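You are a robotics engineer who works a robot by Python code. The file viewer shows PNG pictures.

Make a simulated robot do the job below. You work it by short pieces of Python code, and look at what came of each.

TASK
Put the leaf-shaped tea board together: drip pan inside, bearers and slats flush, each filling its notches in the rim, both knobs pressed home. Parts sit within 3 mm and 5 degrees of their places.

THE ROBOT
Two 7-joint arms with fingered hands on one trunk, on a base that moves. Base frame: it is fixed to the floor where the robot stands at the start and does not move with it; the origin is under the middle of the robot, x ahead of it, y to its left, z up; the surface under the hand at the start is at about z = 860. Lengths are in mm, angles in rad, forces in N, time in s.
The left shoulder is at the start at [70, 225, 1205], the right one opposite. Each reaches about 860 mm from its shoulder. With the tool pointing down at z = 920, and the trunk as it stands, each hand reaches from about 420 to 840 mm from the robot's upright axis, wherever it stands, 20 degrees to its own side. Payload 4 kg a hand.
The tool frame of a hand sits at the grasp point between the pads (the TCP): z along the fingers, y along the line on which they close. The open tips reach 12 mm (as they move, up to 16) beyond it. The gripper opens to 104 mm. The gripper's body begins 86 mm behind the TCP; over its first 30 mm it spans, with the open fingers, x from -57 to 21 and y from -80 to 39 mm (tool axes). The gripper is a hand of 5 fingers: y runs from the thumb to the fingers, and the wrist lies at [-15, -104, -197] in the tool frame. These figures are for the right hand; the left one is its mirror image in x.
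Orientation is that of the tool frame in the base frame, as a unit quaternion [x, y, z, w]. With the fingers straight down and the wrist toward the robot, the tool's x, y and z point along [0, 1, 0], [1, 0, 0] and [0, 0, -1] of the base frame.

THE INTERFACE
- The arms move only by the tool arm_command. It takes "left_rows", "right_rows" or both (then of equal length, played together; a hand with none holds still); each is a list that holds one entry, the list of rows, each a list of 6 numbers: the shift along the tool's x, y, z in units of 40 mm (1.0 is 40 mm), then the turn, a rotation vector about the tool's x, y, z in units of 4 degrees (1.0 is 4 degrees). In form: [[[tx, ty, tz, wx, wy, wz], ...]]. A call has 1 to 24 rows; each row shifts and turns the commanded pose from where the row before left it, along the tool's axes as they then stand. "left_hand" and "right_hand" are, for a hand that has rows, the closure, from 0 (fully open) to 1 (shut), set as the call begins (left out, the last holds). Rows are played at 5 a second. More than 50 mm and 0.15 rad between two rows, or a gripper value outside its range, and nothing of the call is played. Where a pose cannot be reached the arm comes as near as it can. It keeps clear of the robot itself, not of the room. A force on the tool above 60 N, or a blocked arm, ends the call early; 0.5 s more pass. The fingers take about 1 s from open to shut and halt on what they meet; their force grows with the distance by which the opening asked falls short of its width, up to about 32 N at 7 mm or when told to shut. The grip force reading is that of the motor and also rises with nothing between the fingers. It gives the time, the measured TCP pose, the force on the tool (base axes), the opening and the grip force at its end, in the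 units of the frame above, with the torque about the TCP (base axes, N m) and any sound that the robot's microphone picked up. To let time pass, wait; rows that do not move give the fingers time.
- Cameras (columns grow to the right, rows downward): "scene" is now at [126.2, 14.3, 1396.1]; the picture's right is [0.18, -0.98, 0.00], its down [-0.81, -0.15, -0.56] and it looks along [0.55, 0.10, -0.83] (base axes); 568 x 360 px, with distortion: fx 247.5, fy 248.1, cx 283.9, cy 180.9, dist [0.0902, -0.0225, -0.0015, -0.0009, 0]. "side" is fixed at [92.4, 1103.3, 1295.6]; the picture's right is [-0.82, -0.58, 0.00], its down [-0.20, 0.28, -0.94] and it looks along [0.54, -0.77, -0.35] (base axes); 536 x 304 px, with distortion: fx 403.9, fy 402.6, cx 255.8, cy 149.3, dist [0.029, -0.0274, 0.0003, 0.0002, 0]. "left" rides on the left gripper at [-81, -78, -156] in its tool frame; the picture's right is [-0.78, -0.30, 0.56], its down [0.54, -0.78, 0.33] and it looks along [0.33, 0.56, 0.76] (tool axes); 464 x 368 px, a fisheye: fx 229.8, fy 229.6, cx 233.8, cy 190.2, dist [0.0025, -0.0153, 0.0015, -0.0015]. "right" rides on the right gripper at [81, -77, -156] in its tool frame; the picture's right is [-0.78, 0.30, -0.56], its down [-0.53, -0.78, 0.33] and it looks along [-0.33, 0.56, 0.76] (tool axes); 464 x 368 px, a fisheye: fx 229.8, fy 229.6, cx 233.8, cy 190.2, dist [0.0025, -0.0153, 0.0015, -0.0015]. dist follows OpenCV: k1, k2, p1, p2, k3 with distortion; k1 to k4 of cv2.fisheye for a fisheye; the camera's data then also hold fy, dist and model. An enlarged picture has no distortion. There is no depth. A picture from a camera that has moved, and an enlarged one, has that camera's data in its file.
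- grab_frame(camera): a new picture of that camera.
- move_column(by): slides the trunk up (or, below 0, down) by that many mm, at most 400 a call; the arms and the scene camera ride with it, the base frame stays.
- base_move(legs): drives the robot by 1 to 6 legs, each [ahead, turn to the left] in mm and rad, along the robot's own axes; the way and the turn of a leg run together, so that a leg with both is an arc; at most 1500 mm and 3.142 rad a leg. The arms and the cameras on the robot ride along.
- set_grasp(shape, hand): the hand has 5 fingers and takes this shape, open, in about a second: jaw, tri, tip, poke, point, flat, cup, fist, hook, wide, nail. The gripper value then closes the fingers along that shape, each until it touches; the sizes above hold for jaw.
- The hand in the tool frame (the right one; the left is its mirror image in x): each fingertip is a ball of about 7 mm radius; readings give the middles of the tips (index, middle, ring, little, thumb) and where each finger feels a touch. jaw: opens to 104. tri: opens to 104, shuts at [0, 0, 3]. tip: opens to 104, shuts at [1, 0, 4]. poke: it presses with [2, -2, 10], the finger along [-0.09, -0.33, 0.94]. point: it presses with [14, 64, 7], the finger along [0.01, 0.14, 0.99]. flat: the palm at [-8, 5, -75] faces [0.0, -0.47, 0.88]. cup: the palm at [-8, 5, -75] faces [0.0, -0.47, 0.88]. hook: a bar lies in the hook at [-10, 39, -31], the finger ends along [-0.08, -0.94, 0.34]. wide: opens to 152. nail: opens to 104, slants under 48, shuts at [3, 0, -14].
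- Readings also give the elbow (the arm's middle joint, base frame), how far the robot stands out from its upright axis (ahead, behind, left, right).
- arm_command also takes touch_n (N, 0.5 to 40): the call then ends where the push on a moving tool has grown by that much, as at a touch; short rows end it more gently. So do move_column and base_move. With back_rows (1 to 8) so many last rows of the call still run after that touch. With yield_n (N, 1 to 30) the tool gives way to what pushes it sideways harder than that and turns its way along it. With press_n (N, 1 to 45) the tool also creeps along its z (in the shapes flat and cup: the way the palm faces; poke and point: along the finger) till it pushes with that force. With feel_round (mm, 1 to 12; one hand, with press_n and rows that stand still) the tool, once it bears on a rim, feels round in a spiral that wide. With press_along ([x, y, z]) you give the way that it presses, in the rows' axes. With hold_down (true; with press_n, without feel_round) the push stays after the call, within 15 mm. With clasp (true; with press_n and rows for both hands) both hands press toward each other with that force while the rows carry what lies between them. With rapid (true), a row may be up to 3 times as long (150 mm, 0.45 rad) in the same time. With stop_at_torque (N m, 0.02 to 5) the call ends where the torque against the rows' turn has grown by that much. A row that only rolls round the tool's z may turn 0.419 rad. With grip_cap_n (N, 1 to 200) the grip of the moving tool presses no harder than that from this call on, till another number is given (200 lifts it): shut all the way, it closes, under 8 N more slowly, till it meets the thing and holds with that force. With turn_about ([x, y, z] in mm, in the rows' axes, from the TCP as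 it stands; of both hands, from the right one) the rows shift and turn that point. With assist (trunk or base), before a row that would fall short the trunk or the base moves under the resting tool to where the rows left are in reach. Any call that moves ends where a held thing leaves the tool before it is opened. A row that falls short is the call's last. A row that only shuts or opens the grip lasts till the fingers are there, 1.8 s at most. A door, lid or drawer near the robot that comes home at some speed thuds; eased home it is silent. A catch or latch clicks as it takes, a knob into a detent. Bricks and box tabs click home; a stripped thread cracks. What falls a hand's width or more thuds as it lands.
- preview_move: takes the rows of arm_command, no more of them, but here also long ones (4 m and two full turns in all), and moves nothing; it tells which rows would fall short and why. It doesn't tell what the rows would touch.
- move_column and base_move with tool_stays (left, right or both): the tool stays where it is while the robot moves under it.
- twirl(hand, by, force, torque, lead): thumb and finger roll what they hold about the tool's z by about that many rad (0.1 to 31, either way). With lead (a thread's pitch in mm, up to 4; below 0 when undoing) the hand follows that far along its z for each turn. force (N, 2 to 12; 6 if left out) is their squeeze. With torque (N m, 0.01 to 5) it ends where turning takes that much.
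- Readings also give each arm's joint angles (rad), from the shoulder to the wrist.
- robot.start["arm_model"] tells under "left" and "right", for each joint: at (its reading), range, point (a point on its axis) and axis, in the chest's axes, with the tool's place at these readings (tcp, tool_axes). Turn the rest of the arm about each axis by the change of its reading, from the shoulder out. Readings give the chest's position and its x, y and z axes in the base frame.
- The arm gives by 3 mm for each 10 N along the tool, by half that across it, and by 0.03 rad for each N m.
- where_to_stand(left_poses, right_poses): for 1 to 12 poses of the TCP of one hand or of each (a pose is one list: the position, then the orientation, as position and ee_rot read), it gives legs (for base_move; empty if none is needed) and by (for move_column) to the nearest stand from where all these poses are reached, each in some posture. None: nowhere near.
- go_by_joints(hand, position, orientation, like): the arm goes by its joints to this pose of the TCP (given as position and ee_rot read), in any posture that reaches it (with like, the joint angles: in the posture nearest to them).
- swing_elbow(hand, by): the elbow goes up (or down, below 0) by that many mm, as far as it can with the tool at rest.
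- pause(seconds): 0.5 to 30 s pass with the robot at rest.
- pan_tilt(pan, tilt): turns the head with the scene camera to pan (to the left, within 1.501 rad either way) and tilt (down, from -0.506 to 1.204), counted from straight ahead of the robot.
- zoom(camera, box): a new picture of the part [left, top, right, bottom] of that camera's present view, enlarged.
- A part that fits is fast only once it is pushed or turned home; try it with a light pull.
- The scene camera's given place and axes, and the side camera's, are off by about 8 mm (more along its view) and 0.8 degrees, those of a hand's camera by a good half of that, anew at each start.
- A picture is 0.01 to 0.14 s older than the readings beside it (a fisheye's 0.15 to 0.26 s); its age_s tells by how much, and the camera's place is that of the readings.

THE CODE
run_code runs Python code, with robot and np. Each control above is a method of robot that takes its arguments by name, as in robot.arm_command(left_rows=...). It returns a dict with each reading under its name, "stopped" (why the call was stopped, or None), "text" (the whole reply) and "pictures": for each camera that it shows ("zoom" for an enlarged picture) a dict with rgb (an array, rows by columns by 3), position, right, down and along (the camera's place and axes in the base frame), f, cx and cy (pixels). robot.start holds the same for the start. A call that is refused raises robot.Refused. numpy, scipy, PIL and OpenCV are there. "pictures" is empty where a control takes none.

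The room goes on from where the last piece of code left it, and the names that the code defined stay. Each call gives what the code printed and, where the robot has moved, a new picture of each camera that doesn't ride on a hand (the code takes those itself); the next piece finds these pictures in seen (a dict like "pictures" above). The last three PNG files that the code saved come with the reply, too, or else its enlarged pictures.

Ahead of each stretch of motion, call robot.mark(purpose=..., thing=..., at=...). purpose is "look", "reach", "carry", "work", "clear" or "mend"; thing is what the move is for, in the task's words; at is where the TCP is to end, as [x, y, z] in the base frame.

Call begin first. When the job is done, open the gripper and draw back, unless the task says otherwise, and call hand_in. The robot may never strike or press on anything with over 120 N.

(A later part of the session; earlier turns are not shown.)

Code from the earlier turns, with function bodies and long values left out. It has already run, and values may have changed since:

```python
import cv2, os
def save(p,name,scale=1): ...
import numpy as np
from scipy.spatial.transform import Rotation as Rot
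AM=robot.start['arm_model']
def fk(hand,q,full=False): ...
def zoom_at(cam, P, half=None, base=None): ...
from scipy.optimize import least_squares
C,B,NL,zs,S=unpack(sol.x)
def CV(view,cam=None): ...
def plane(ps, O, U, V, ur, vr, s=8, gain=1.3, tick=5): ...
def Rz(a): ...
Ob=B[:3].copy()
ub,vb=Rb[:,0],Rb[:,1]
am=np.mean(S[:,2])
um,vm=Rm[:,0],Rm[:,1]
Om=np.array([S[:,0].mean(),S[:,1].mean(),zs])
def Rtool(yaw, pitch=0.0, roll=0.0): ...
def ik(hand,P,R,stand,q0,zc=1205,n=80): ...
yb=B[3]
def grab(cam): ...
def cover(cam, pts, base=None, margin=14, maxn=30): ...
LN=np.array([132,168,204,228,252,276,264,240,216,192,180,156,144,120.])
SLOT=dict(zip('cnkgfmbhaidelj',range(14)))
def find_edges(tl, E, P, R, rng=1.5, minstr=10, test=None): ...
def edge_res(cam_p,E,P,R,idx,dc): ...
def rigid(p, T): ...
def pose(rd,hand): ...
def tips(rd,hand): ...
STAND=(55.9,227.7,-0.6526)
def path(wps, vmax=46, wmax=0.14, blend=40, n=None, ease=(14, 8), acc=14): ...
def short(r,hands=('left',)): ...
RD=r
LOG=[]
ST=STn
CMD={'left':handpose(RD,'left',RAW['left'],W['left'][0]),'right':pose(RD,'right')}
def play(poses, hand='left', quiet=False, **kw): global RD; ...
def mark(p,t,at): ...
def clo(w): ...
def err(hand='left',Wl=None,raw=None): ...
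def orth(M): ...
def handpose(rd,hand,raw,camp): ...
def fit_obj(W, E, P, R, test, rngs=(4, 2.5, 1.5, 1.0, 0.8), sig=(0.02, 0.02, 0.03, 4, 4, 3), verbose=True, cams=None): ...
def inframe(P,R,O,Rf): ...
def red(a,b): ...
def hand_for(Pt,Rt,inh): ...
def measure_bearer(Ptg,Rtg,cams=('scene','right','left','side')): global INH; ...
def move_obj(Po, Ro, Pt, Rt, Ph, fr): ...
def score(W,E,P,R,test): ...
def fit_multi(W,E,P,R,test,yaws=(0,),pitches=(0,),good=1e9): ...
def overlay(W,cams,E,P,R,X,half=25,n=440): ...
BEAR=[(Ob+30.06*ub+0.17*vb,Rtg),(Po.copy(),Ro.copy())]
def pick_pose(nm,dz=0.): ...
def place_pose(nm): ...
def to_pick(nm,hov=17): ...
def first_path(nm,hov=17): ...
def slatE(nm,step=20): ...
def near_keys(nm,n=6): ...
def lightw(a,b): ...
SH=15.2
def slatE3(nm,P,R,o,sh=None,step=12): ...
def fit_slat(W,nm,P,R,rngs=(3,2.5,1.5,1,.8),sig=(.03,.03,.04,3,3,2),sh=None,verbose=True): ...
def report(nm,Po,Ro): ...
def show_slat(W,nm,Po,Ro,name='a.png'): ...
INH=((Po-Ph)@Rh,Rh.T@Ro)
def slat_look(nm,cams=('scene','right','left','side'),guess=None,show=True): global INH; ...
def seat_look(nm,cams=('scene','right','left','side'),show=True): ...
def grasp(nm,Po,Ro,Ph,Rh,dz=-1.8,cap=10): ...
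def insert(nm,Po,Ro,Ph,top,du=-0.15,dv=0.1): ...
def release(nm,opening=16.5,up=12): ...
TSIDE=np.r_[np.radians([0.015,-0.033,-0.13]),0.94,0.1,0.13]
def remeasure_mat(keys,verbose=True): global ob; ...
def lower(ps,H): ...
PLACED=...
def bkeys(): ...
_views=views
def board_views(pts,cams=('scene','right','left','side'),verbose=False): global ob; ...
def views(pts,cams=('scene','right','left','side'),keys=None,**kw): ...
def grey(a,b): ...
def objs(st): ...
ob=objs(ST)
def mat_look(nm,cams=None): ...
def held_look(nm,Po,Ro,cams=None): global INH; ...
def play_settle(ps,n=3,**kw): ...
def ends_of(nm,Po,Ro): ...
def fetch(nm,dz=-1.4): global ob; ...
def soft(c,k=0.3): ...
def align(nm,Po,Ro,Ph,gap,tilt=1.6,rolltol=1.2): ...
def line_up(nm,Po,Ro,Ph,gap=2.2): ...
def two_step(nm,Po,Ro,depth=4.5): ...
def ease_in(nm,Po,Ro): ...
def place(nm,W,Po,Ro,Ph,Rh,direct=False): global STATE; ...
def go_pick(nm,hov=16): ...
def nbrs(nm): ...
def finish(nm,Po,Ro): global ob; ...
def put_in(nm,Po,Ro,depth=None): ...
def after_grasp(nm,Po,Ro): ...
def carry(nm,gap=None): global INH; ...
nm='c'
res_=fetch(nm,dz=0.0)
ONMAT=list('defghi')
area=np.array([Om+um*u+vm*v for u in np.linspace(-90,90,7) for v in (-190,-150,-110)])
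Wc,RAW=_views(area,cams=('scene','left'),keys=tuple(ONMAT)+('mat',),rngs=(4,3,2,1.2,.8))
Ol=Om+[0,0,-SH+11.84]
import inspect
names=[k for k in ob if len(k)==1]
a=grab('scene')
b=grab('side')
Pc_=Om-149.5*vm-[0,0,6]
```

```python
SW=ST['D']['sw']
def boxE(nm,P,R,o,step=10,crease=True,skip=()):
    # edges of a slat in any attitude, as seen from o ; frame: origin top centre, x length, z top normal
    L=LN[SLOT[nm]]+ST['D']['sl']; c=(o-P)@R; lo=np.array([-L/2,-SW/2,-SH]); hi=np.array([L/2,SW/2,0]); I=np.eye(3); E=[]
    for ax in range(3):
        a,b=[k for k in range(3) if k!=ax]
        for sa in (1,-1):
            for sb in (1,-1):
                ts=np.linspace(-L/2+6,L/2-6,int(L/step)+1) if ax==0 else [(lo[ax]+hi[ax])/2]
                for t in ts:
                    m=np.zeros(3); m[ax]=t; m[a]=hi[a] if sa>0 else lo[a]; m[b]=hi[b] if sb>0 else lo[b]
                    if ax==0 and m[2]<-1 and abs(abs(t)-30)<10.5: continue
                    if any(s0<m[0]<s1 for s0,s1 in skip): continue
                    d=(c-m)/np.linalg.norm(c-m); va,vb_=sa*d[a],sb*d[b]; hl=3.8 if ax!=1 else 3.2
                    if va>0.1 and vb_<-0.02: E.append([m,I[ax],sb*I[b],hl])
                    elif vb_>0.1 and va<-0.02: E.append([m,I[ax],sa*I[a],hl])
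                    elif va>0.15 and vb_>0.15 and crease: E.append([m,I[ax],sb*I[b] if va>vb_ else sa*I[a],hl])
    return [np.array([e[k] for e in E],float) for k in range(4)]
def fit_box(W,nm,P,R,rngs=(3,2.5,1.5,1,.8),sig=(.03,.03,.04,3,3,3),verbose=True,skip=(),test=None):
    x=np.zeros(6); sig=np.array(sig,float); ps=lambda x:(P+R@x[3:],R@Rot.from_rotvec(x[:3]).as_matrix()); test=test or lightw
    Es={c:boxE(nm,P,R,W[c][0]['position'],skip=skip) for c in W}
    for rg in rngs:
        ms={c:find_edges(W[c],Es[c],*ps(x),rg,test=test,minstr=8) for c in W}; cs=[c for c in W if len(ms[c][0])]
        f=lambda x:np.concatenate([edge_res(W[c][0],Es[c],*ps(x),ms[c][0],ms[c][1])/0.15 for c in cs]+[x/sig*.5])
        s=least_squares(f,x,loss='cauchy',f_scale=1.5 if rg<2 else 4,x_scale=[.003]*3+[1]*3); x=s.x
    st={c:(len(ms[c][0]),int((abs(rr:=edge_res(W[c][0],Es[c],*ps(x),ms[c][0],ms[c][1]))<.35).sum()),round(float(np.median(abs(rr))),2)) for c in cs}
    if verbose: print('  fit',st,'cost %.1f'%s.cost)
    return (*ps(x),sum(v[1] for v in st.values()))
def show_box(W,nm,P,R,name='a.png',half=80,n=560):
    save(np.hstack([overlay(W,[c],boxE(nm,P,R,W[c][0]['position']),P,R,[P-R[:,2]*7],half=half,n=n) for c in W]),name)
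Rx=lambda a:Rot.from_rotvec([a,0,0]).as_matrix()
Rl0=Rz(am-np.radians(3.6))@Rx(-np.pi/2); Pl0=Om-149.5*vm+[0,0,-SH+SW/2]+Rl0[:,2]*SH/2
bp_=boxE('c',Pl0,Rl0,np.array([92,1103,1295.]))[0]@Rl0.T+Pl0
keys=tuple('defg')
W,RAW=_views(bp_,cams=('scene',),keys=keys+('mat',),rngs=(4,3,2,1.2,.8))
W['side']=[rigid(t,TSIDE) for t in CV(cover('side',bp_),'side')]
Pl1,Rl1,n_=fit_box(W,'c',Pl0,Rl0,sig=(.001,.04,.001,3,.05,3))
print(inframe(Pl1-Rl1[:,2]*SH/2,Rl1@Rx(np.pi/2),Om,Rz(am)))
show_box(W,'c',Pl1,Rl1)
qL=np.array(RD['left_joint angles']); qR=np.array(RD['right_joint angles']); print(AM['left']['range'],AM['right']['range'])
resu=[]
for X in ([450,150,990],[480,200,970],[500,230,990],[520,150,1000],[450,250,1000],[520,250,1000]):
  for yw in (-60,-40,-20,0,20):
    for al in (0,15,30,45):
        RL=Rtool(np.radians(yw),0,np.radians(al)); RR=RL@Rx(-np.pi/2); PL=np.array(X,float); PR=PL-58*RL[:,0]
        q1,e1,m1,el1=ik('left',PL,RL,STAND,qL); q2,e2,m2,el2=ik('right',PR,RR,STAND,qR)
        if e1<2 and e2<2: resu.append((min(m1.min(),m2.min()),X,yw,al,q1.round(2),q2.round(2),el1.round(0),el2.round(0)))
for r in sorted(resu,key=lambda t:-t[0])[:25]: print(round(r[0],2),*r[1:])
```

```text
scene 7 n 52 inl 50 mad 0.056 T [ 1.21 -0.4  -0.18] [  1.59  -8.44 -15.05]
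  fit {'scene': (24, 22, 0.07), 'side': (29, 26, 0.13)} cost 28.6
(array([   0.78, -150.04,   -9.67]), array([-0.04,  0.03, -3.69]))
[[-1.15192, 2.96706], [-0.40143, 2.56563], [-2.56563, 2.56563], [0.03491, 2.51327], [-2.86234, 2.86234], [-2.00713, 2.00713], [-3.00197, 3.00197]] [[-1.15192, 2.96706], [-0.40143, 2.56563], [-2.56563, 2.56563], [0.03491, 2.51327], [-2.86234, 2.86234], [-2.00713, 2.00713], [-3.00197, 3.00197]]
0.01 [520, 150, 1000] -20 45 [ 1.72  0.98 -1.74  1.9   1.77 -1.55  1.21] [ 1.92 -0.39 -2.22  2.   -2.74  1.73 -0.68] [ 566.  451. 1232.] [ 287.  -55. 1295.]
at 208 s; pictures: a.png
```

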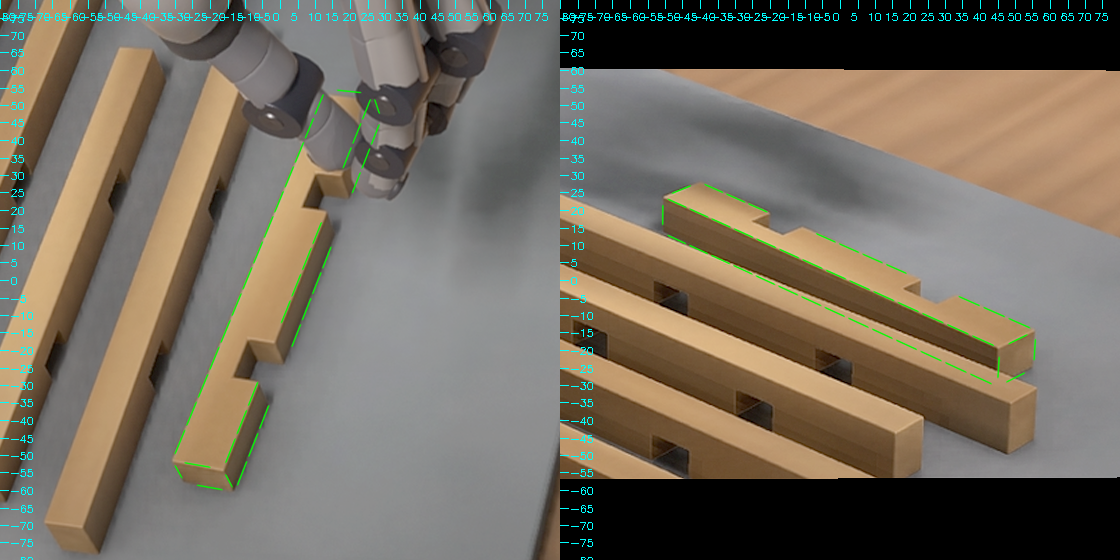

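```python
import time
def armpts(hand,q,zc=1205):
    p,r,pts,ax=fk(hand,q,True); Rs=Rz(STAND[2]); o=np.array([STAND[0],STAND[1],zc]); return pts@Rs.T+o
def ik2(hand,P,R,seeds,n=50):
    o=[ik(hand,P,R,STAND,s,n=n) for s in seeds]; g=[t for t in o if t[1]<2]
    return max(g,key=lambda t:t[2].min()) if g else None
print(armpts('left',qL).round(0),armpts('right',qR).round(0))
t0=time.time(); resu=[]
seedsR=[qR,np.array([0.8,0.5,-0.6,1.8,0,0,0]),np.array([1.2,0.9,-1.2,1.8,1.5,-1.,0.5])]
for X in ([440,60,1000],[500,160,990],[520,60,1000],[450,-40,1010],[540,-40,1010]):
  for yw in (-120,-90,-60,-30,0,30):
    for al in (0,25,45,65):
      for pt_a in (-30,0,30):
        RL=Rtool(np.radians(yw),np.radians(pt_a),np.radians(al)); RR=RL@Rx(-np.pi/2); PL=np.array(X,float); PR=PL-58*RL[:,0]
        if (PR+RR@[-15,-104,-197])[2]<930 or (PR+RR@[81,-77,-156])[2]<925: continue
        a=ik2('left',PL,RL,[qL])
        if a is None: continue
        b=ik2('right',PR,RR,seedsR)
        if b is None: continue
        resu.append((min(a[2].min(),b[2].min()),X,yw,al,pt_a,a[0].round(2),b[0].round(2),a[3].round(0),b[3].round(0)))
print(time.time()-t0,len(resu))
for r in sorted(resu,key=lambda t:-t[0])[:30]: print(round(r[0],2),*r[1:])
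```

```text
[[ 205.  308. 1205.]
 [ 248.  364. 1205.]
 [ 273.  460. 1200.]
 [ 350.  678. 1185.]
 [ 428.  615. 1167.]
 [ 560.  454. 1135.]
 [ 556.  419. 1093.]] [[  17.   62. 1205.]
 [ -25.    6. 1205.]
 [ -23.  -91. 1188.]
 [  -1. -320. 1159.]
 [  80. -362. 1201.]
 [ 259. -411. 1303.]
 [ 289. -406. 1258.]]
50.25372838973999 178
0.72 [540, -40, 1010] 30 65 -30 [ 1.43  0.89 -1.54  1.76  1.76 -0.86  1.8 ] [ 1.29  0.5  -1.35  1.79  0.83 -0.64 -0.01] [ 572.  424. 1176.] [ 118. -281. 1127.]
0.65 [450, -40, 1010] 30 65 0 [ 1.51  0.67 -1.55  1.71  1.93 -1.28  2.16] [ 1.27  0.74 -1.38  1.87  1.49 -0.55 -0.15] [ 578.  350. 1190.] [  45. -308. 1133.]
0.64 [520, 60, 1000] 30 65 0 [ 1.48  0.96 -1.53  1.74  1.97 -1.37  1.91] [ 1.18  0.39 -1.3   1.74  1.09 -0.66  0.15] [ 568.  445. 1187.] [ 142. -255. 1090.]
0.61 [450, -40, 1010] 30 45 0 [ 1.71  0.54 -1.69  1.76  1.77 -1.4   2.38] [ 1.41  0.82 -1.77  1.87  0.77  0.16  0.58] [ 571.  307. 1243.] [  24. -318. 1162.]
0.59 [540, -40, 1010] 30 65 0 [ 1.49  0.65 -1.5   1.4   1.97 -1.42  1.89] [ 1.32  0.48 -1.39  1.51  1.64 -0.57 -0.33] [ 577.  342. 1186.] [ 124. -279. 1133.]
0.58 [540, -40, 1010] 0 25 -30 [ 1.5   0.79 -1.51  1.94  1.18 -1.15  1.92] [ 0.47  0.37 -0.76  1.93  0.02 -0.26  0.04] [ 577.  391. 1189.] [  31. -172.  932.]
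0.57 [540, -40, 1010] 30 45 -30 [ 1.43  0.83 -1.45  1.94  1.24 -1.13  2.29] [ 1.33  0.61 -1.56  1.73  0.58 -0.03  0.25] [ 574.  404. 1173.] [  88. -297. 1138.]
0.57 [540, -40, 1010] -30 25 0 [ 1.72  0.47 -1.7   1.56  1.51 -1.44  1.22] [ 0.59  0.33 -1.23  1.94 -1.02 -1.18  1.41] [ 567.  287. 1248.] [  66. -175.  944.]
0.56 [540, -40, 1010] 0 65 -30 [ 1.32  0.67 -1.32  1.35  1.99 -1.31  1.1 ] [ 1.34  0.39 -1.45  1.95  0.3  -1.24  0.71] [ 573.  355. 1144.] [ 152. -263. 1134.]
0.56 [520, 60, 1000] 30 45 0 [ 1.67  0.87 -1.67  1.87  1.74 -1.45  2.16] [ 1.06  0.49 -1.36  1.77  0.85 -0.19  0.27] [ 574.  416. 1225.] [ 102. -263. 1062.]
0.54 [540, -40, 1010] 30 45 0 [ 1.67  0.56 -1.67  1.5   1.78 -1.46  2.1 ] [ 0.88  0.45 -0.93  1.54  1.74 -0.51 -0.79] [ 574.  316. 1233.] [  88. -243. 1020.]
0.54 [540, -40, 1010] -60 0 -30 [ 1.47  0.87 -1.54  1.82  1.53 -0.74  0.72] [ 0.57  0.14 -1.33  1.72 -1.51 -1.37  0.91] [ 574.  416. 1183.] [ 103. -124.  930.]
0.54 [520, 60, 1000] -30 25 0 [ 1.72  0.77 -1.7   1.95  1.46 -1.45  1.32] [ 0.46  0.14 -1.33  1.94 -1.21 -1.29  1.3 ] [ 576.  383. 1241.] [  78. -104.  911.]
0.53 [500, 160, 990] 30 65 0 [ 1.43  1.27 -1.53  1.99  1.97 -1.36  1.83] [ 1.14  0.23 -1.38  1.86  0.71 -0.77  0.54] [ 528.  539. 1190.] [ 177. -219. 1073.]
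0.5 [540, -40, 1010] -30 25 -30 [ 1.51  0.77 -1.52  1.71  1.6  -1.03  1.1 ] [ 0.83  0.36 -1.39  2.01 -0.81 -1.26  0.9 ] [ 578.  384. 1192.] [ 103. -213.  994.]
0.5 [540, -40, 1010] 0 25 0 [ 1.77  0.45 -1.76  1.57  1.54 -1.5   1.76] [ 0.39  0.35 -0.73  1.85 -0.48 -0.19  0.98] [ 563.  282. 1262.] [  20. -154.  919.]
0.5 [520, 60, 1000] -30 25 -30 [ 1.48  1.08 -1.52  2.01  1.59 -1.    1.09] [ 0.62  0.12 -1.41  2.   -1.01 -1.35  0.73] [ 556.  483. 1190.] [ 117. -129.  939.]
0.5 [520, 60, 1000] 0 65 -30 [ 1.29  0.99 -1.37  1.68  2.05 -1.24  1.08] [ 1.39  0.16 -1.59  2.02  0.25 -1.48  0.92] [ 561.  458. 1154.] [ 211. -217. 1146.]
0.49 [540, -40, 1010] 0 45 -30 [ 1.49  0.79 -1.51  1.68  1.69 -1.06  1.46] [ 1.03  0.52 -1.31  2.02 -0.12 -0.87  0.71] [ 577.  389. 1187.] [  90. -266. 1058.]
0.49 [520, 60, 1000] 0 25 0 [ 1.78  0.74 -1.77  1.96  1.49 -1.52  1.87] [ 0.33  0.28 -0.95  1.97 -0.87 -0.42  1.22] [ 574.  377. 1255.] [  20. -125.  905.]
0.49 [520, 60, 1000] 30 65 -30 [ 1.38  1.2  -1.54  2.02  1.78 -0.84  1.73] [ 1.25  0.35 -1.39  1.94  0.51 -0.85  0.31] [ 538.  521. 1180.] [ 156. -252. 1107.]
0.47 [540, -40, 1010] 0 45 0 [ 1.68  0.46 -1.69  1.33  1.82 -1.53  1.5 ] [ 0.83  0.55 -1.1   1.95  0.01 -0.64  0.96] [ 567.  283. 1236.] [  56. -252. 1015.]
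0.47 [440, 60, 1000] 30 65 0 [ 1.49  0.98 -1.56  2.01  1.91 -1.26  2.14] [ 1.11  0.58 -1.29  2.04  0.96 -0.71  0.31] [ 567.  450. 1189.] [  82. -282. 1083.]
0.46 [520, 60, 1000] -30 45 0 [ 1.71  0.66 -1.75  1.64  1.8  -1.54  1.08] [ 0.54  0.06 -1.24  2.05 -0.74 -1.5   1.03] [ 576.  349. 1241.] [ 113. -102.  925.]
0.45 [450, -40, 1010] 30 25 0 [ 1.89  0.33 -1.87  1.76  1.72 -1.51  2.55] [ 1.08  0.8  -1.56  1.76  0.82  0.51  0.33] [ 543.  250. 1300.] [   9. -301. 1090.]
0.45 [540, -40, 1010] 30 25 0 [ 1.82  0.42 -1.83  1.56  1.64 -1.55  2.29] [ 1.03  0.54 -1.38  1.44  0.46  0.47  0.67] [ 558.  273. 1276.] [  83. -268. 1056.]
0.45 [540, -40, 1010] -30 0 -30 [ 1.42  0.85 -1.5   2.06  0.85 -1.02  1.68] [ 0.59  0.43 -1.23  1.83 -1.58 -0.84  1.41] [ 573.  412. 1172.] [  42. -196.  953.]
0.44 [520, 60, 1000] 30 25 0 [ 1.84  0.7  -1.84  1.95  1.58 -1.56  2.4 ] [ 0.83  0.46 -1.27  1.66  0.61  0.23  0.31] [ 572.  367. 1270.] [  78. -236. 1005.]
0.44 [520, 60, 1000] 0 45 0 [ 1.68  0.77 -1.7   1.74  1.78 -1.5   1.6 ] [ 0.79  0.4  -1.25  2.07 -0.23 -0.9   1.08] [ 577.  385. 1231.] [  87. -219.  991.]
0.44 [500, 160, 990] 0 65 0 [ 1.54  1.05 -1.65  1.79  2.01 -1.57  1.37] [ 1.14  0.13 -1.5   2.05  0.18 -1.37  1.22] [ 559.  475. 1198.] [ 200. -193. 1068.]
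at 208 s; pictures: none, as the robot has not moved
```

```python
g=np.array([Ob+u*ub+v*vb for u in np.arange(-100,101,20) for v in np.arange(120,241,20)])
W,RAW=board_views(g,cams=('scene','right','side'))
ims=[plane(W[c],Ob,-vb,ub,(-235,-125),(-100,100),s=4,tick=10) for c in W]
save(np.hstack(ims),'a.png')
```

```text
at 208 s; pictures: a.png
```

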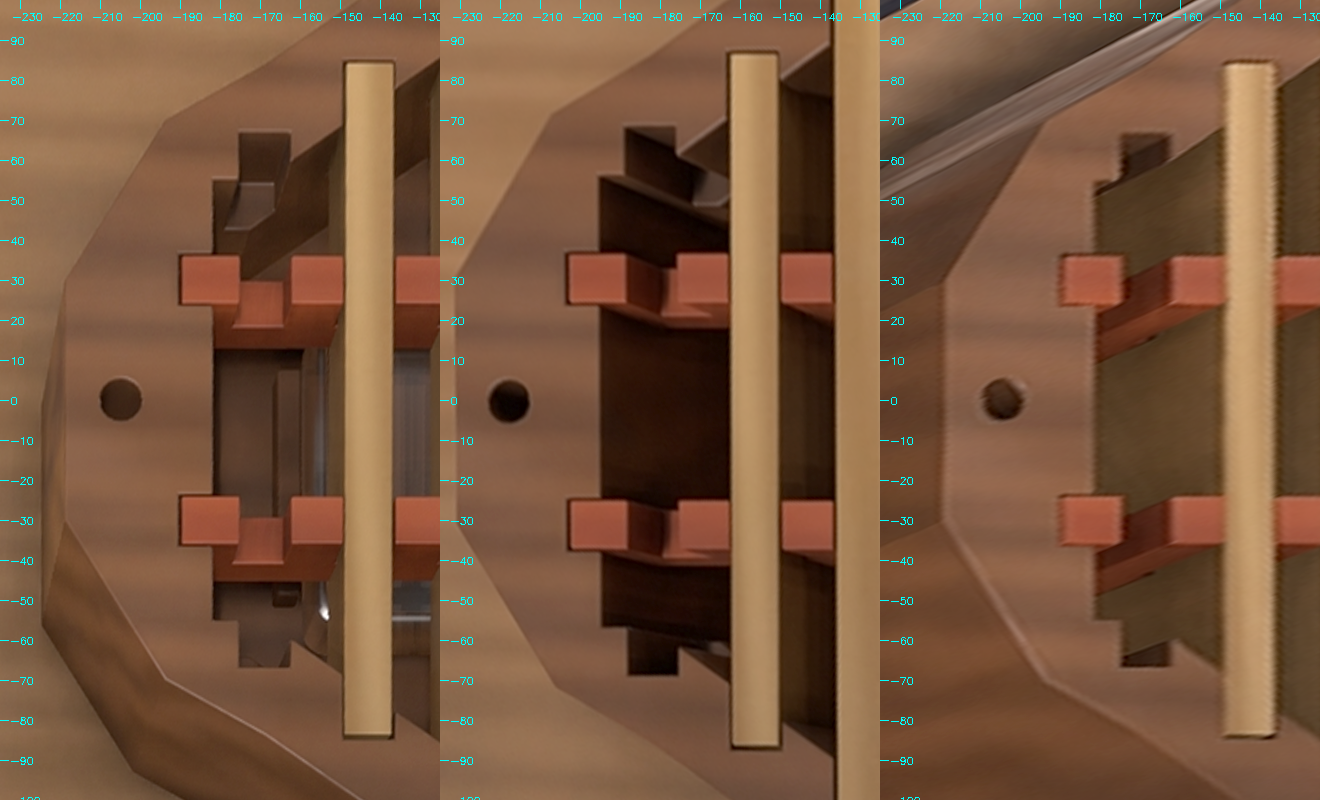

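```python
for k in PLACED: print(k,*inframe(*PLACED[k],*place_pose(k)))
for j in range(2): print(*inframe(*BEAR[j],Ob+(30-60*j)*ub,Rz(yb+np.pi/2)))
cC=Pl1-Rl1[:,2]*SH/2; aC=np.arctan2(Rl1[1,0],Rl1[0,0]); uC=Rl1[:,0]; zmat=zs-SH
Pg=cC+11*uC; Pg[2]=zmat; Rg=Rtool(aC-np.pi/2,0,0)
mark('mend','slat',Pg+[0,0,2])
RD=robot.set_grasp(shape='nail',hand='left'); LOG.append(RD); short(RD); print(RD['left_fingertips'])
P,R=CMD['left']; print(P,pose(RD,'left')[0])
ps=path([(P,R),(Pg+[0,0,26],Rg)],ease=(8,6),vmax=20)
r=play_settle(ps,n=4,left_hand=clo(23)); print(RD['left_fingertips'],RD['left_grip_width'])
save(zoom_at('side',Pg+[0,0,25],half=50),'a.png',2); save(zoom_at('scene',Pg+[0,0,25],half=40),'b.png',2); save(grab('left'),'c.png',2)
```

```text
j [-0.47 -0.07 -0.06] [-0.48  0.07  0.03]
k [ 0.2  -0.38  0.13] [-0.23  0.01 -0.04]
l [-0.1  -0.07 -0.04] [-1.17  0.09 -0.32]
m [ 0.06 -0.06 -0.02] [-0.43  0.03 -0.02]
n [ 0.25 -0.05  0.1 ] [ 0.25  0.03 -0.23]
a [ 0.23 -0.35  0.05] [-0.39  0.05 -0.05]
b [-0.32  0.09  0.1 ] [-0.62  0.01 -0.11]
[-0.2   0.04  0.05] [ 0.11 -0.05  0.01]
[-0.15  0.13  0.05] [ 0.38 -0.03 -0.01]
t 209.3 left P [531.2 340.2 944. ] yaw -96.30 z [-0.009, -0.058, -0.998] F [0.0, -0.2, -0.4] T [0.04, 0.0, 0.03] w 94.7 g 0.1 q [1.691, 1.97, -1.901, 2.178, 2.004, -0.976, -1.028]
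[[-2.0, 57.0, 2.9], [9.8, -4.7, -44.2], [24.9, -7.2, -56.2], [35.8, -7.6, -61.6], [-0.4, -55.6, 2.6]]
[527.63 340.25 944.33] [531.2 340.2 944. ]
t 211.7 left P [545.  375.5 894.8] yaw -101.02 z [-0.004, -0.002, -1.0] F [0.5, 0.4, 0.5] T [0.04, -0.03, 0.01] w 23.5 g 0.1 q [1.653, 1.927, -2.007, 2.04, 2.025, -0.967, -1.253]
    ['left_mean force: [0.07, 0.04, -0.07]', 'right_mean force: [-0.1, -0.09, 0.05]', "left joints allow a turn about the tool's z of: [2.618, -1.396]"]
[[-3.5, 18.7, -13.8], [8.6, -3.5, -46.6], [24.9, -7.2, -56.2], [37.4, -8.1, -61.0], [-2.6, -18.5, -15.2]] 23.5
at 212 s; pictures: scene, side, a.png, b.png, c.png
```

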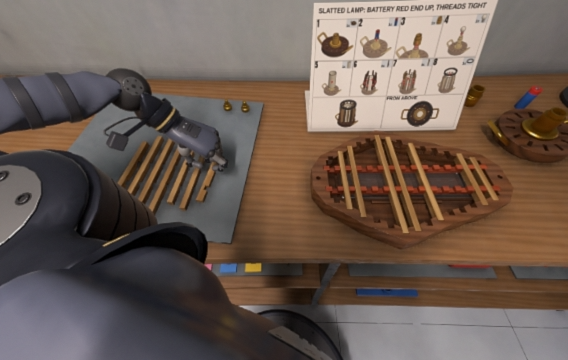

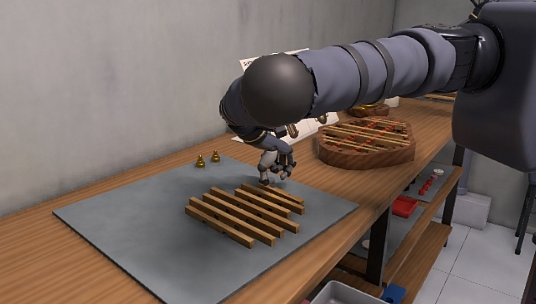

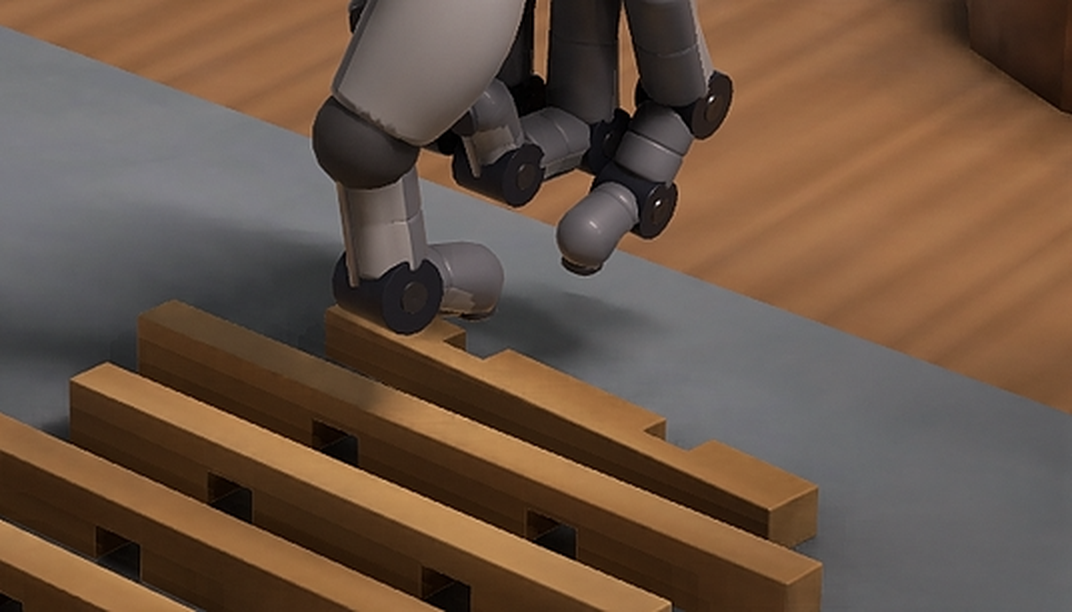

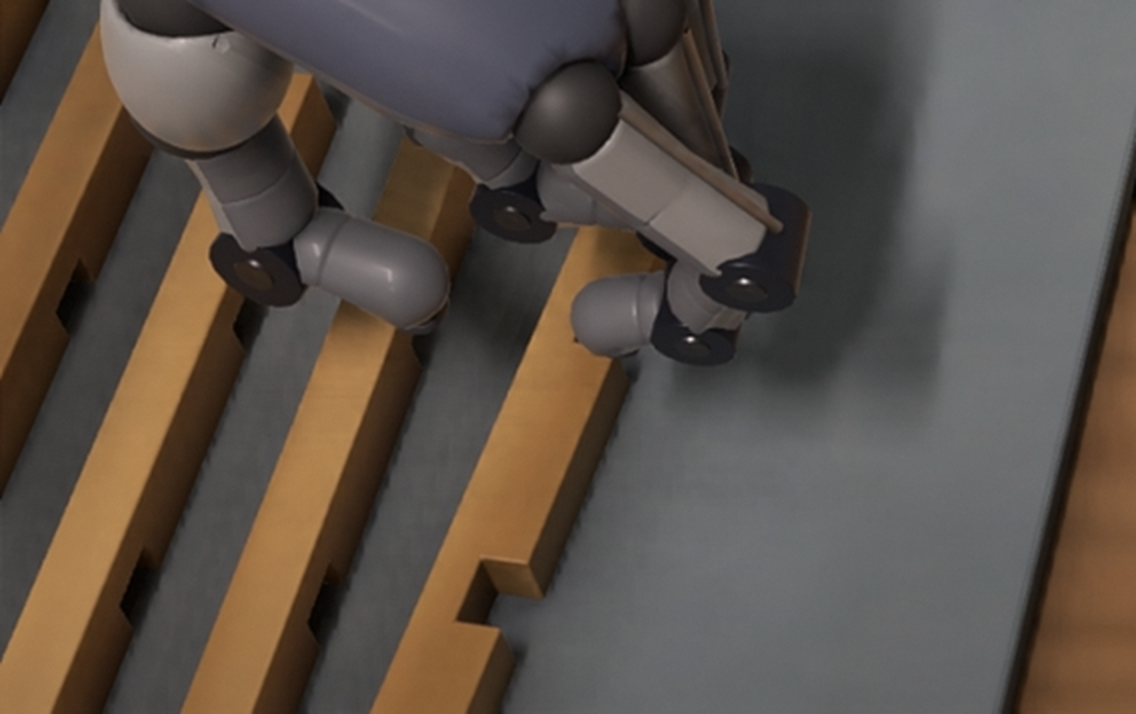

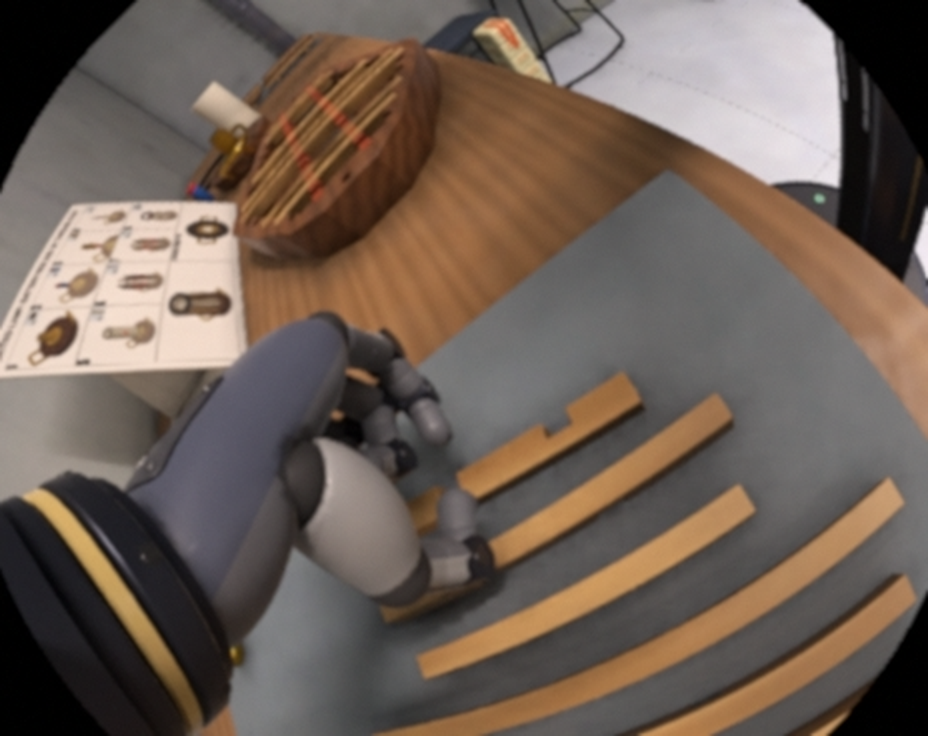

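```python
for r in LOG[-26:]:
    tc=[l for l in r['text'].split('\n') if l.startswith('left_touch')]
    print(r['clock'],np.round(r['left_position'],1),r['left_grip_width'],r['left_gripper_force'],np.array(r['left_fingertips'])[[0,1,4]].tolist(),tc,(r['stopped'] or '')[:40])
W,RAW=_views(np.vstack([bp_,tips(RD,'left')[[0,4]],tips(RD,'left')[[0,4]]+[0,25,0],tips(RD,'left')[[0,4]]-[0,25,-10]]),cams=('scene','left'),keys=tuple('defg')+('mat',),rngs=(4,3,2,1.2,.8))
W['side']=[rigid(t,TSIDE) for t in CV(cover('side',np.vstack([bp_,tips(RD,'left')[[0,4]],tips(RD,'left')[[0,4]]+[0,25,0],tips(RD,'left')[[0,4]]-[0,25,-10]])),'side')]
Ph,Rh=handpose(RD,'left',None,W['left'][0]); err('left',W['left'])
ft=np.array(RD['left_fingertips'])@Rh.T+Ph
ims=[]
for c in ('side','scene'):
    ims.append(plane(W[c],Ph-3*Rh[:,0],Rh[:,1],-Rh[:,2],(-60,55),(-15,50),s=9,gain=1.8))
    for k in (0,4):
        f=np.array(RD['left_fingertips'])[k]; cv2.circle(ims[-1],(int((f[1]+60)*9),int((50+f[2])*9)),3,(0,255,0),-1)
save(np.vstack(ims),'a.png')
```

```text
163.6 [504.8  47.9 928.2] 5.1 10.0 [[-9.4, 10.3, 4.6], [7.3, 10.7, 4.6], [0.3, -12.3, 2.7]] ['left_touch: [[-9.4, 4.9, 2.9], [8.5, 4.8, 3.4], -, -, [0.3, -7.8, 2.4]]'] 
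165.1 [504.7  46.8 922. ] 5.1 9.9 [[-9.4, 10.3, 4.6], [7.3, 10.7, 4.6], [0.3, -12.3, 2.7]] ['left_touch: [[-9.1, 5.3, 2.8], [8.2, 5.3, 3.9], -, -, [-0.6, -6.9, 3.3]]'] 
167.4 [505.7  45.3 913.9] 5.7 9.5 [[-9.4, 10.3, 4.6], [9.5, 10.5, 4.0], [0.3, -12.3, 2.7]] ['left_touch: [[-9.2, 5.1, 2.4], [8.6, 4.7, 3.6], -, -, [-0.6, -6.5, 3.0]]'] 
169.0 [504.   46.4 912.2] 5.7 9.9 [[-9.4, 10.3, 4.6], [9.5, 10.5, 4.0], [0.3, -12.3, 2.7]] ['left_touch: [[-9.2, 4.7, 3.3], [9.3, 5.2, 4.3], -, -, [-0.1, -7.0, 2.9]]'] 
171.5 [505.   45.8 925.7] 17.2 0.0 [[-8.9, 15.4, 3.5], [9.2, 15.5, 3.9], [-0.1, -16.3, 3.2]] [] 
173.9 [523.  315.5 898. ] 17.6 0.0 [[-8.9, 15.4, 3.5], [9.2, 15.5, 3.9], [-0.1, -16.3, 3.2]] [] 
175.1 [521.9 313.7 885. ] 17.6 0.0 [[-8.9, 15.4, 3.5], [9.2, 15.5, 3.9], [-0.1, -16.3, 3.2]] [] 
176.2 [522.  313.8 884.9] 9.5 9.8 [[-9.0, 11.0, 4.1], [8.5, 10.6, 4.0], [0.4, -11.9, 2.0]] ['left_touch: [[-8.7, 6.2, 3.9], [7.4, 6.3, 1.9], -, -, [-0.2, -5.4, 3.2]]'] 
179.9 [ 502.2 -136.1  929.9] 8.6 10.6 [[-7.7, 10.2, 4.0], [9.9, 10.3, 3.9], [0.4, -11.9, 2.0]] ['left_touch: [[-8.0, 5.5, 4.5], [9.0, 5.1, 4.2], -, -, [0.2, -7.3, 3.2]]'] 
181.4 [ 502.2 -135.5  924.8] 8.6 9.8 [[-7.7, 10.2, 4.0], [9.9, 10.3, 3.9], [0.4, -11.9, 2.0]] ['left_touch: [[-7.9, 4.6, 3.9], [9.5, 5.2, 3.9], -, -, [-0.2, -7.4, 2.8]]'] 
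183.2 [ 500.2 -135.1  914.7] 10.2 10.2 [[-9.2, 10.2, 2.4], [9.2, 9.7, 2.4], [0.4, -11.9, 2.0]] ['left_touch: [[-8.7, 4.9, 3.1], [8.5, 5.1, 2.7], -, -, [-0.5, -6.6, 3.6]]'] 
184.2 [ 502.4 -134.9  909. ] 10.2 10.4 [[-9.2, 10.2, 2.4], [9.2, 9.7, 2.4], [0.4, -11.9, 2.0]] ['left_touch: [[-9.2, 4.8, 2.7], [9.4, 5.2, 2.7], -, -, [-0.2, -7.4, 3.1]]'] 
186.0 [ 501.8 -136.6  920.7] 17.3 0.0 [[-7.9, 14.9, 3.7], [7.7, 15.0, 4.2], [0.2, -15.9, 3.1]] [] 
189.5 [527.8 347.8 899.5] 17.8 0.0 [[-7.8, 15.6, 3.7], [7.7, 15.0, 4.2], [0.2, -15.9, 3.1]] [] 
190.7 [529.3 346.4 885.2] 17.8 0.1 [[-7.8, 15.6, 3.7], [7.7, 15.0, 4.2], [0.2, -15.9, 3.1]] [] 
192.2 [529.5 346.3 885.3] 7.1 10.3 [[-7.9, 11.1, 4.4], [8.1, 10.7, 3.9], [-0.6, -11.4, 2.8]] ['left_touch: [[-8.6, 6.0, 4.7], [8.0, 6.1, 4.4], -, -, [-0.4, -6.6, 3.0]]'] 
196.0 [504.4 -80.9 931.9] 7.0 10.3 [[-8.5, 10.5, 4.2], [8.1, 10.7, 3.9], [1.0, -11.2, 2.9]] ['left_touch: [[-7.7, 6.3, 4.4], [6.8, 6.6, 4.5], -, -, [0.2, -5.6, 3.4]]'] 
197.5 [502.4 -84.7 924.4] 7.0 9.9 [[-8.5, 10.5, 4.2], [8.1, 10.7, 3.9], [1.0, -11.2, 2.9]] ['left_touch: [[-8.3, 6.4, 4.0], [8.2, 5.6, 4.0], -, -, [-0.7, -6.2, 3.5]]'] 
199.3 [504.2 -84.2 915.9] 7.0 9.8 [[-8.5, 10.5, 4.2], [8.1, 10.7, 3.9], [0.6, -12.6, 3.7]] ['left_touch: [[-8.0, 5.9, 4.4], [8.1, 6.6, 3.7], -, -, [0.4, -5.6, 2.9]]'] 
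201.3 [504.6 -85.7 927.8] 12.3 0.0 [[-7.8, 14.3, 4.1], [7.8, 12.8, 4.4], [-0.3, -14.5, 3.2]] [] 
204.6 [533.1 379.7 899.1] 15.1 0.1 [[-9.4, 15.5, 3.9], [7.3, 16.4, 4.2], [0.6, -16.0, 3.5]] [] 
205.7 [532.2 379.1 885.1] 15.1 0.0 [[-9.4, 15.5, 3.9], [7.3, 16.4, 4.2], [0.6, -16.0, 3.5]] [] 
207.0 [531.5 381.2 886.3] 7.2 9.7 [[-7.5, 11.0, 4.2], [7.6, 11.2, 4.0], [-0.5, -10.5, 3.0]] ['left_touch: [[-8.1, 6.9, 3.6], [7.6, 6.3, 3.9], -, -, [0.1, -6.3, 3.6]]'] 
208.4 [529.3 342.8 945.4] 0.2 5.2 [[-9.5, 6.9, 4.2], [8.8, 5.2, 4.6], [0.1, -6.3, 2.1]] [] stopped in row 5 (left hand): the held t
209.3 [531.2 340.2 944. ] 94.7 0.1 [[-2.0, 57.0, 2.9], [9.8, -4.7, -44.2], [-0.4, -55.6, 2.6]] [] 
211.7 [545.  375.5 894.8] 23.5 0.1 [[-3.5, 18.7, -13.8], [8.6, -3.5, -46.6], [-2.6, -18.5, -15.2]] [] 
scene 7 n 45 inl 45 mad 0.035 T [ 1.13 -0.25 -0.09] [  1.4   -5.99 -13.77]
left 13 n 47 inl 43 mad 0.063 T [ 0.    0.02 -0.13] [-0.72 -2.6  -0.11]
read-cmd [ 2.76  0.62 -0.8 ] [-0.09  0.24  0.12]  cam-cmd [ 1.15 -1.53 -0.68] [-0.2   0.21  0.21]
at 212 s; pictures: a.png
```

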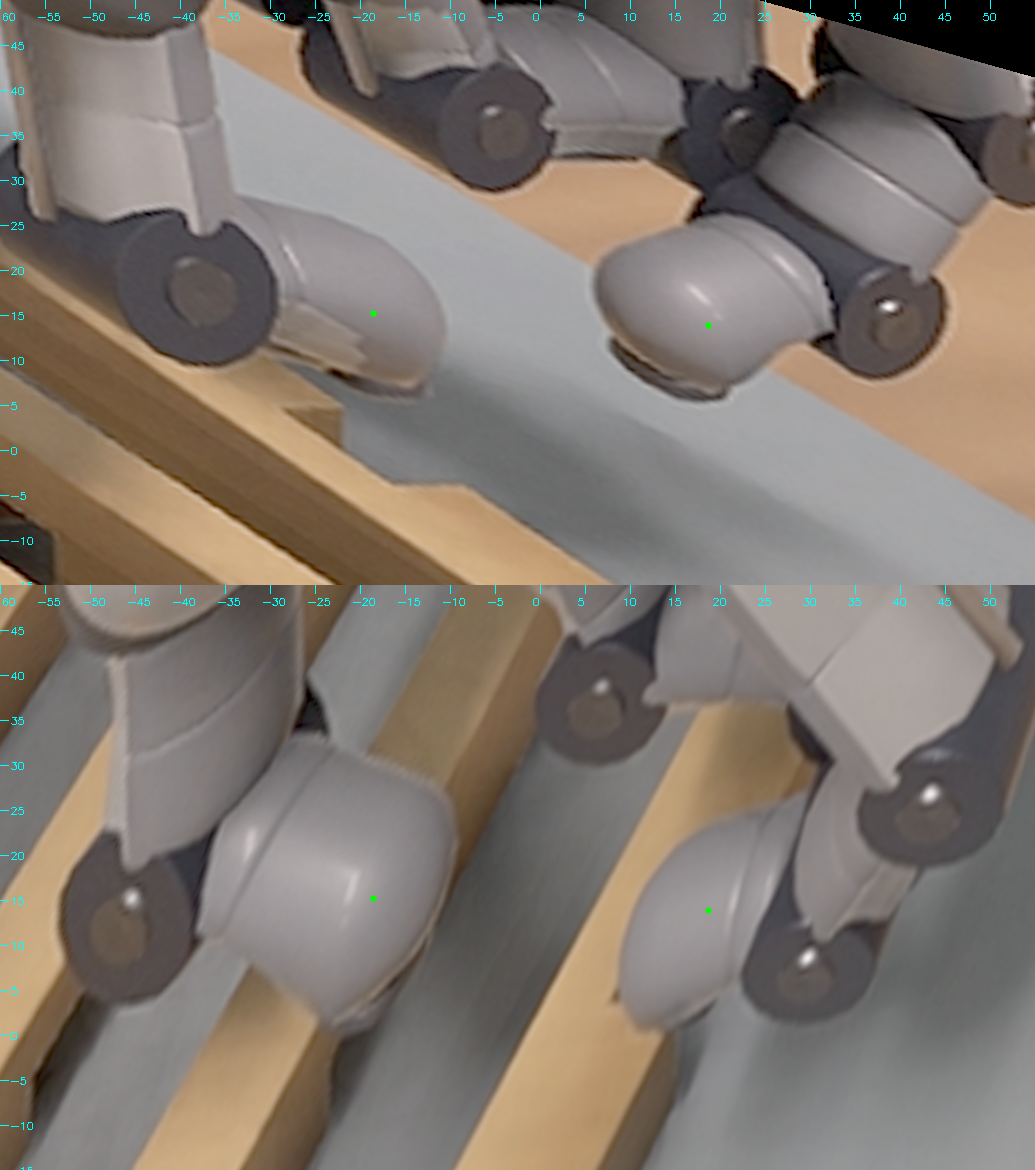

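```python
CMD['left']=(Ph,CMD['left'][1])
Pb,Rg=pick_pose('d',15); P,R=CMD['left']
mark('reach','slat',pick_pose('d')[0])
r=play(path([(P,R),(np.r_[P[:2],914],R),(np.r_[Pb[:2],918],Rg)],blend=[12],ease=(10,8),vmax=24),quiet=True)
RD=robot.set_grasp(shape='tri',hand='left'); LOG.append(RD); short(RD)
ps=path([CMD['left'],(Pb,Rg)],ease=(3,3),vmax=5,acc=1)
r=play_settle(ps,n=4,left_hand=clo(17.2),quiet=True); short(r)
W,Po,Ro,Ph,Rh=mat_look('d')
save(zoom_at('side',Ph,half=45),'a.png',2); save(zoom_at('scene',Ph,half=40),'b.png',2)
```

```text
t 213.8 left P [538.7 413.1 918. ] yaw -97.57 z [-0.01, -0.055, -0.998] F [-0.3, -0.4, 0.7] T [-0.01, 0.02, 0.01] w 92.6 g 0.0 q [1.669, 2.082, -1.93, 2.032, 2.101, -1.087, -1.326]
t 216.1 left P [537.6 413.8 900.8] yaw -97.57 z [-0.01, -0.055, -0.998] F [0.0, 0.6, 0.2] T [0.02, -0.01, 0.0] w 16.0 g 0.0 q [1.667, 2.07, -1.986, 2.012, 2.1, -1.044, -1.365]
    ['left_mean force: [0.23, 0.1, 0.01]', 'right_mean force: [0.17, -0.04, -0.27]', "left joints allow a turn about the tool's z of: [2.618, -0.873]"]
left 15 n 71 inl 65 mad 0.089 T [-0.03  0.06 -0.08] [-1.39 -1.65 -0.33]
read-cmd [2.48 2.44 1.  ] [ 0.23  0.1  -0.13]  cam-cmd [0.61 1.21 1.5 ] [ 0.2   0.23 -0.22]
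  fit {'left': (10, 9, 0.02), 'side': (19, 19, 0.04)}
hand vs slat [ 0.16 -0.28  0.25] [ 0.55  1.33 16.54]
at 216 s; pictures: scene, side, a.png, b.png
```

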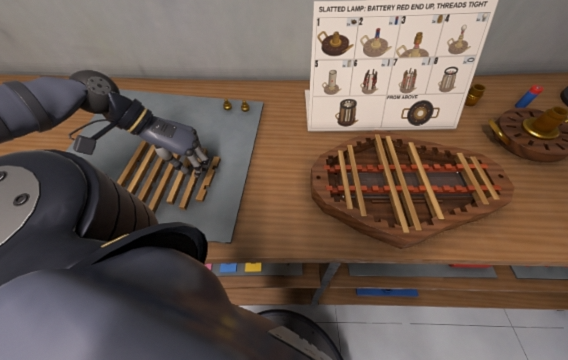

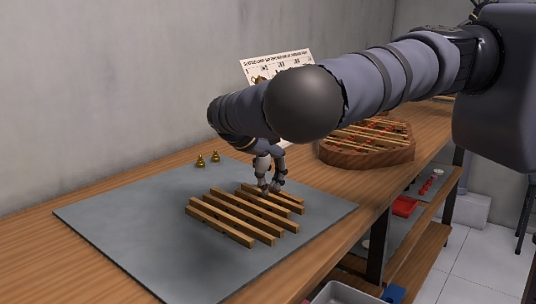

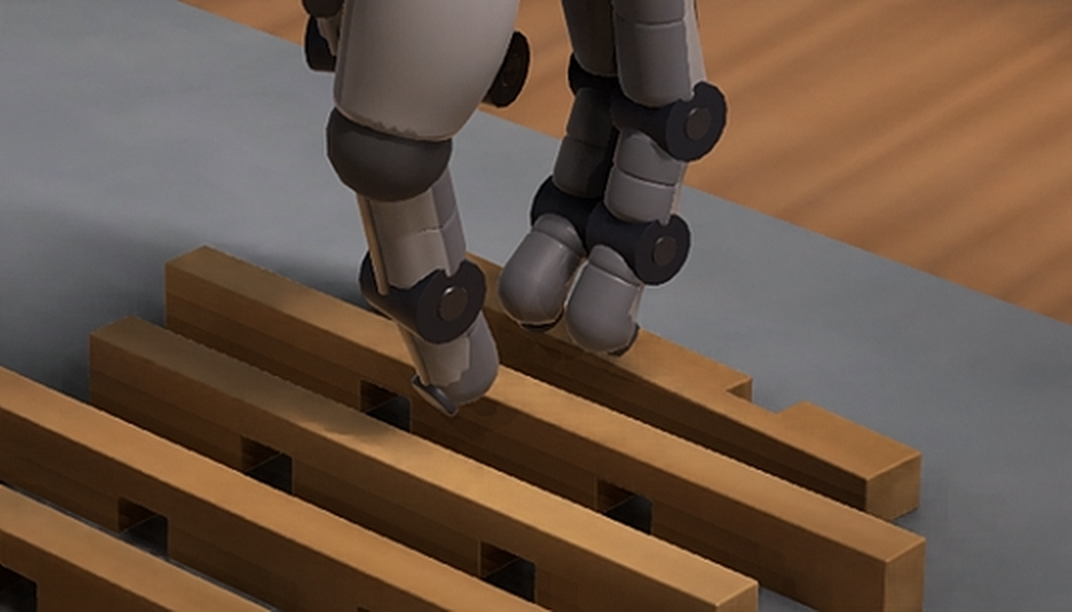

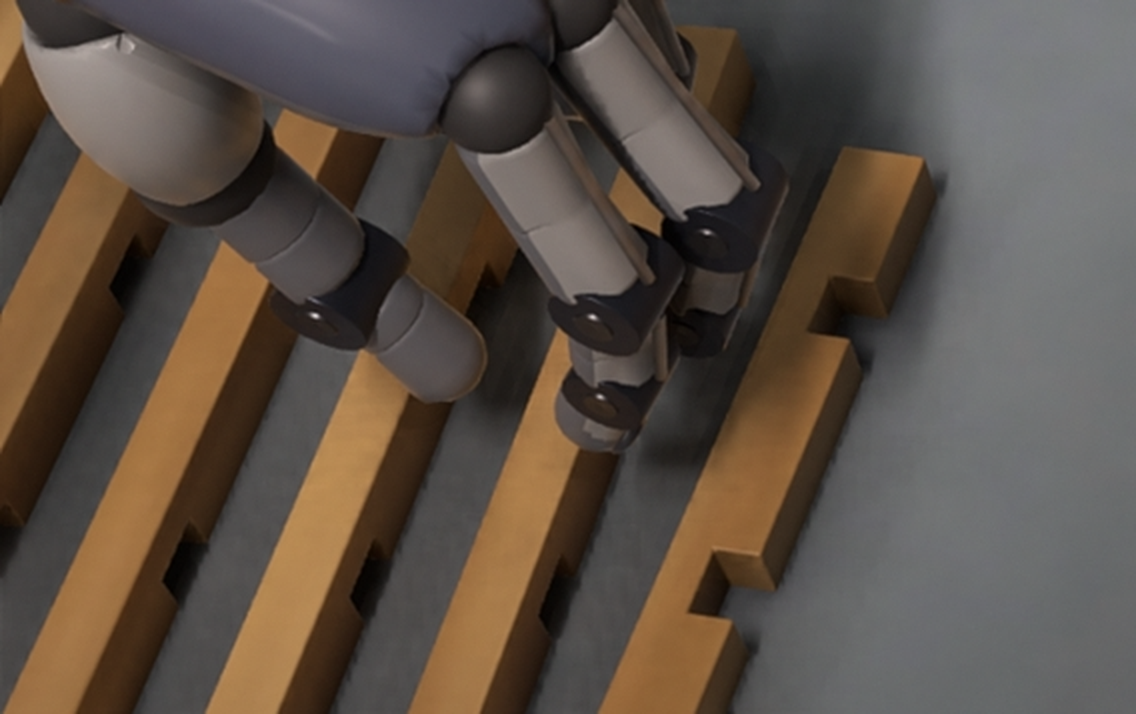

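```python
ST['S'][names.index('d')]=[Po[0],Po[1],np.arctan2(Ro[1,0],Ro[0,0])]; ob=objs(ST)
okg=grasp('d',Po,Ro,Ph,Rh,dz=-1.3)
if okg:
    W=held_look('d',Po,Ro); print(np.degrees(Rot.from_matrix(INH[1]).as_euler('xyz')))
save(zoom_at('side',Po,half=45),'a.png',2)
```

```text
t 219.1 left P [536.8 412.  882.6] yaw -97.10 z [-0.013, -0.055, -0.998] F [0.2, -1.0, 0.4] T [-0.01, 0.01, -0.02] w 9.8 g 9.7 q [1.665, 2.051, -2.049, 1.998, 2.098, -0.984, -1.393]
    ['left_mean force: [-0.15, 0.05, 0.4]', 'left_touch: [[-9.1, 6.3, 3.2], [8.4, 6.7, 2.2], -, -, [0.2, -6.5, 2.3]]', 'right_mean force: [-0.01, 0.12, -0.07]', "left joints allow a turn about the tool's z of: [2.618, -0.698]"]
  fit {'left': (16, 13, 0.18), 'side': (34, 34, 0.08)} cost 20.0
slat moved [ 0.6  -1.3   0.16] [ 1.82 -0.2  -0.5 ] in tool [ 0.5   1.04 -2.47]
read-cmd [2.39 1.88 0.64] [0.25 0.34 0.19]  cam-cmd [0.64 0.79 0.44] [0.2  0.38 0.11]
[-174.89    0.56    0.73]
at 219 s; pictures: scene, side, a.png
```

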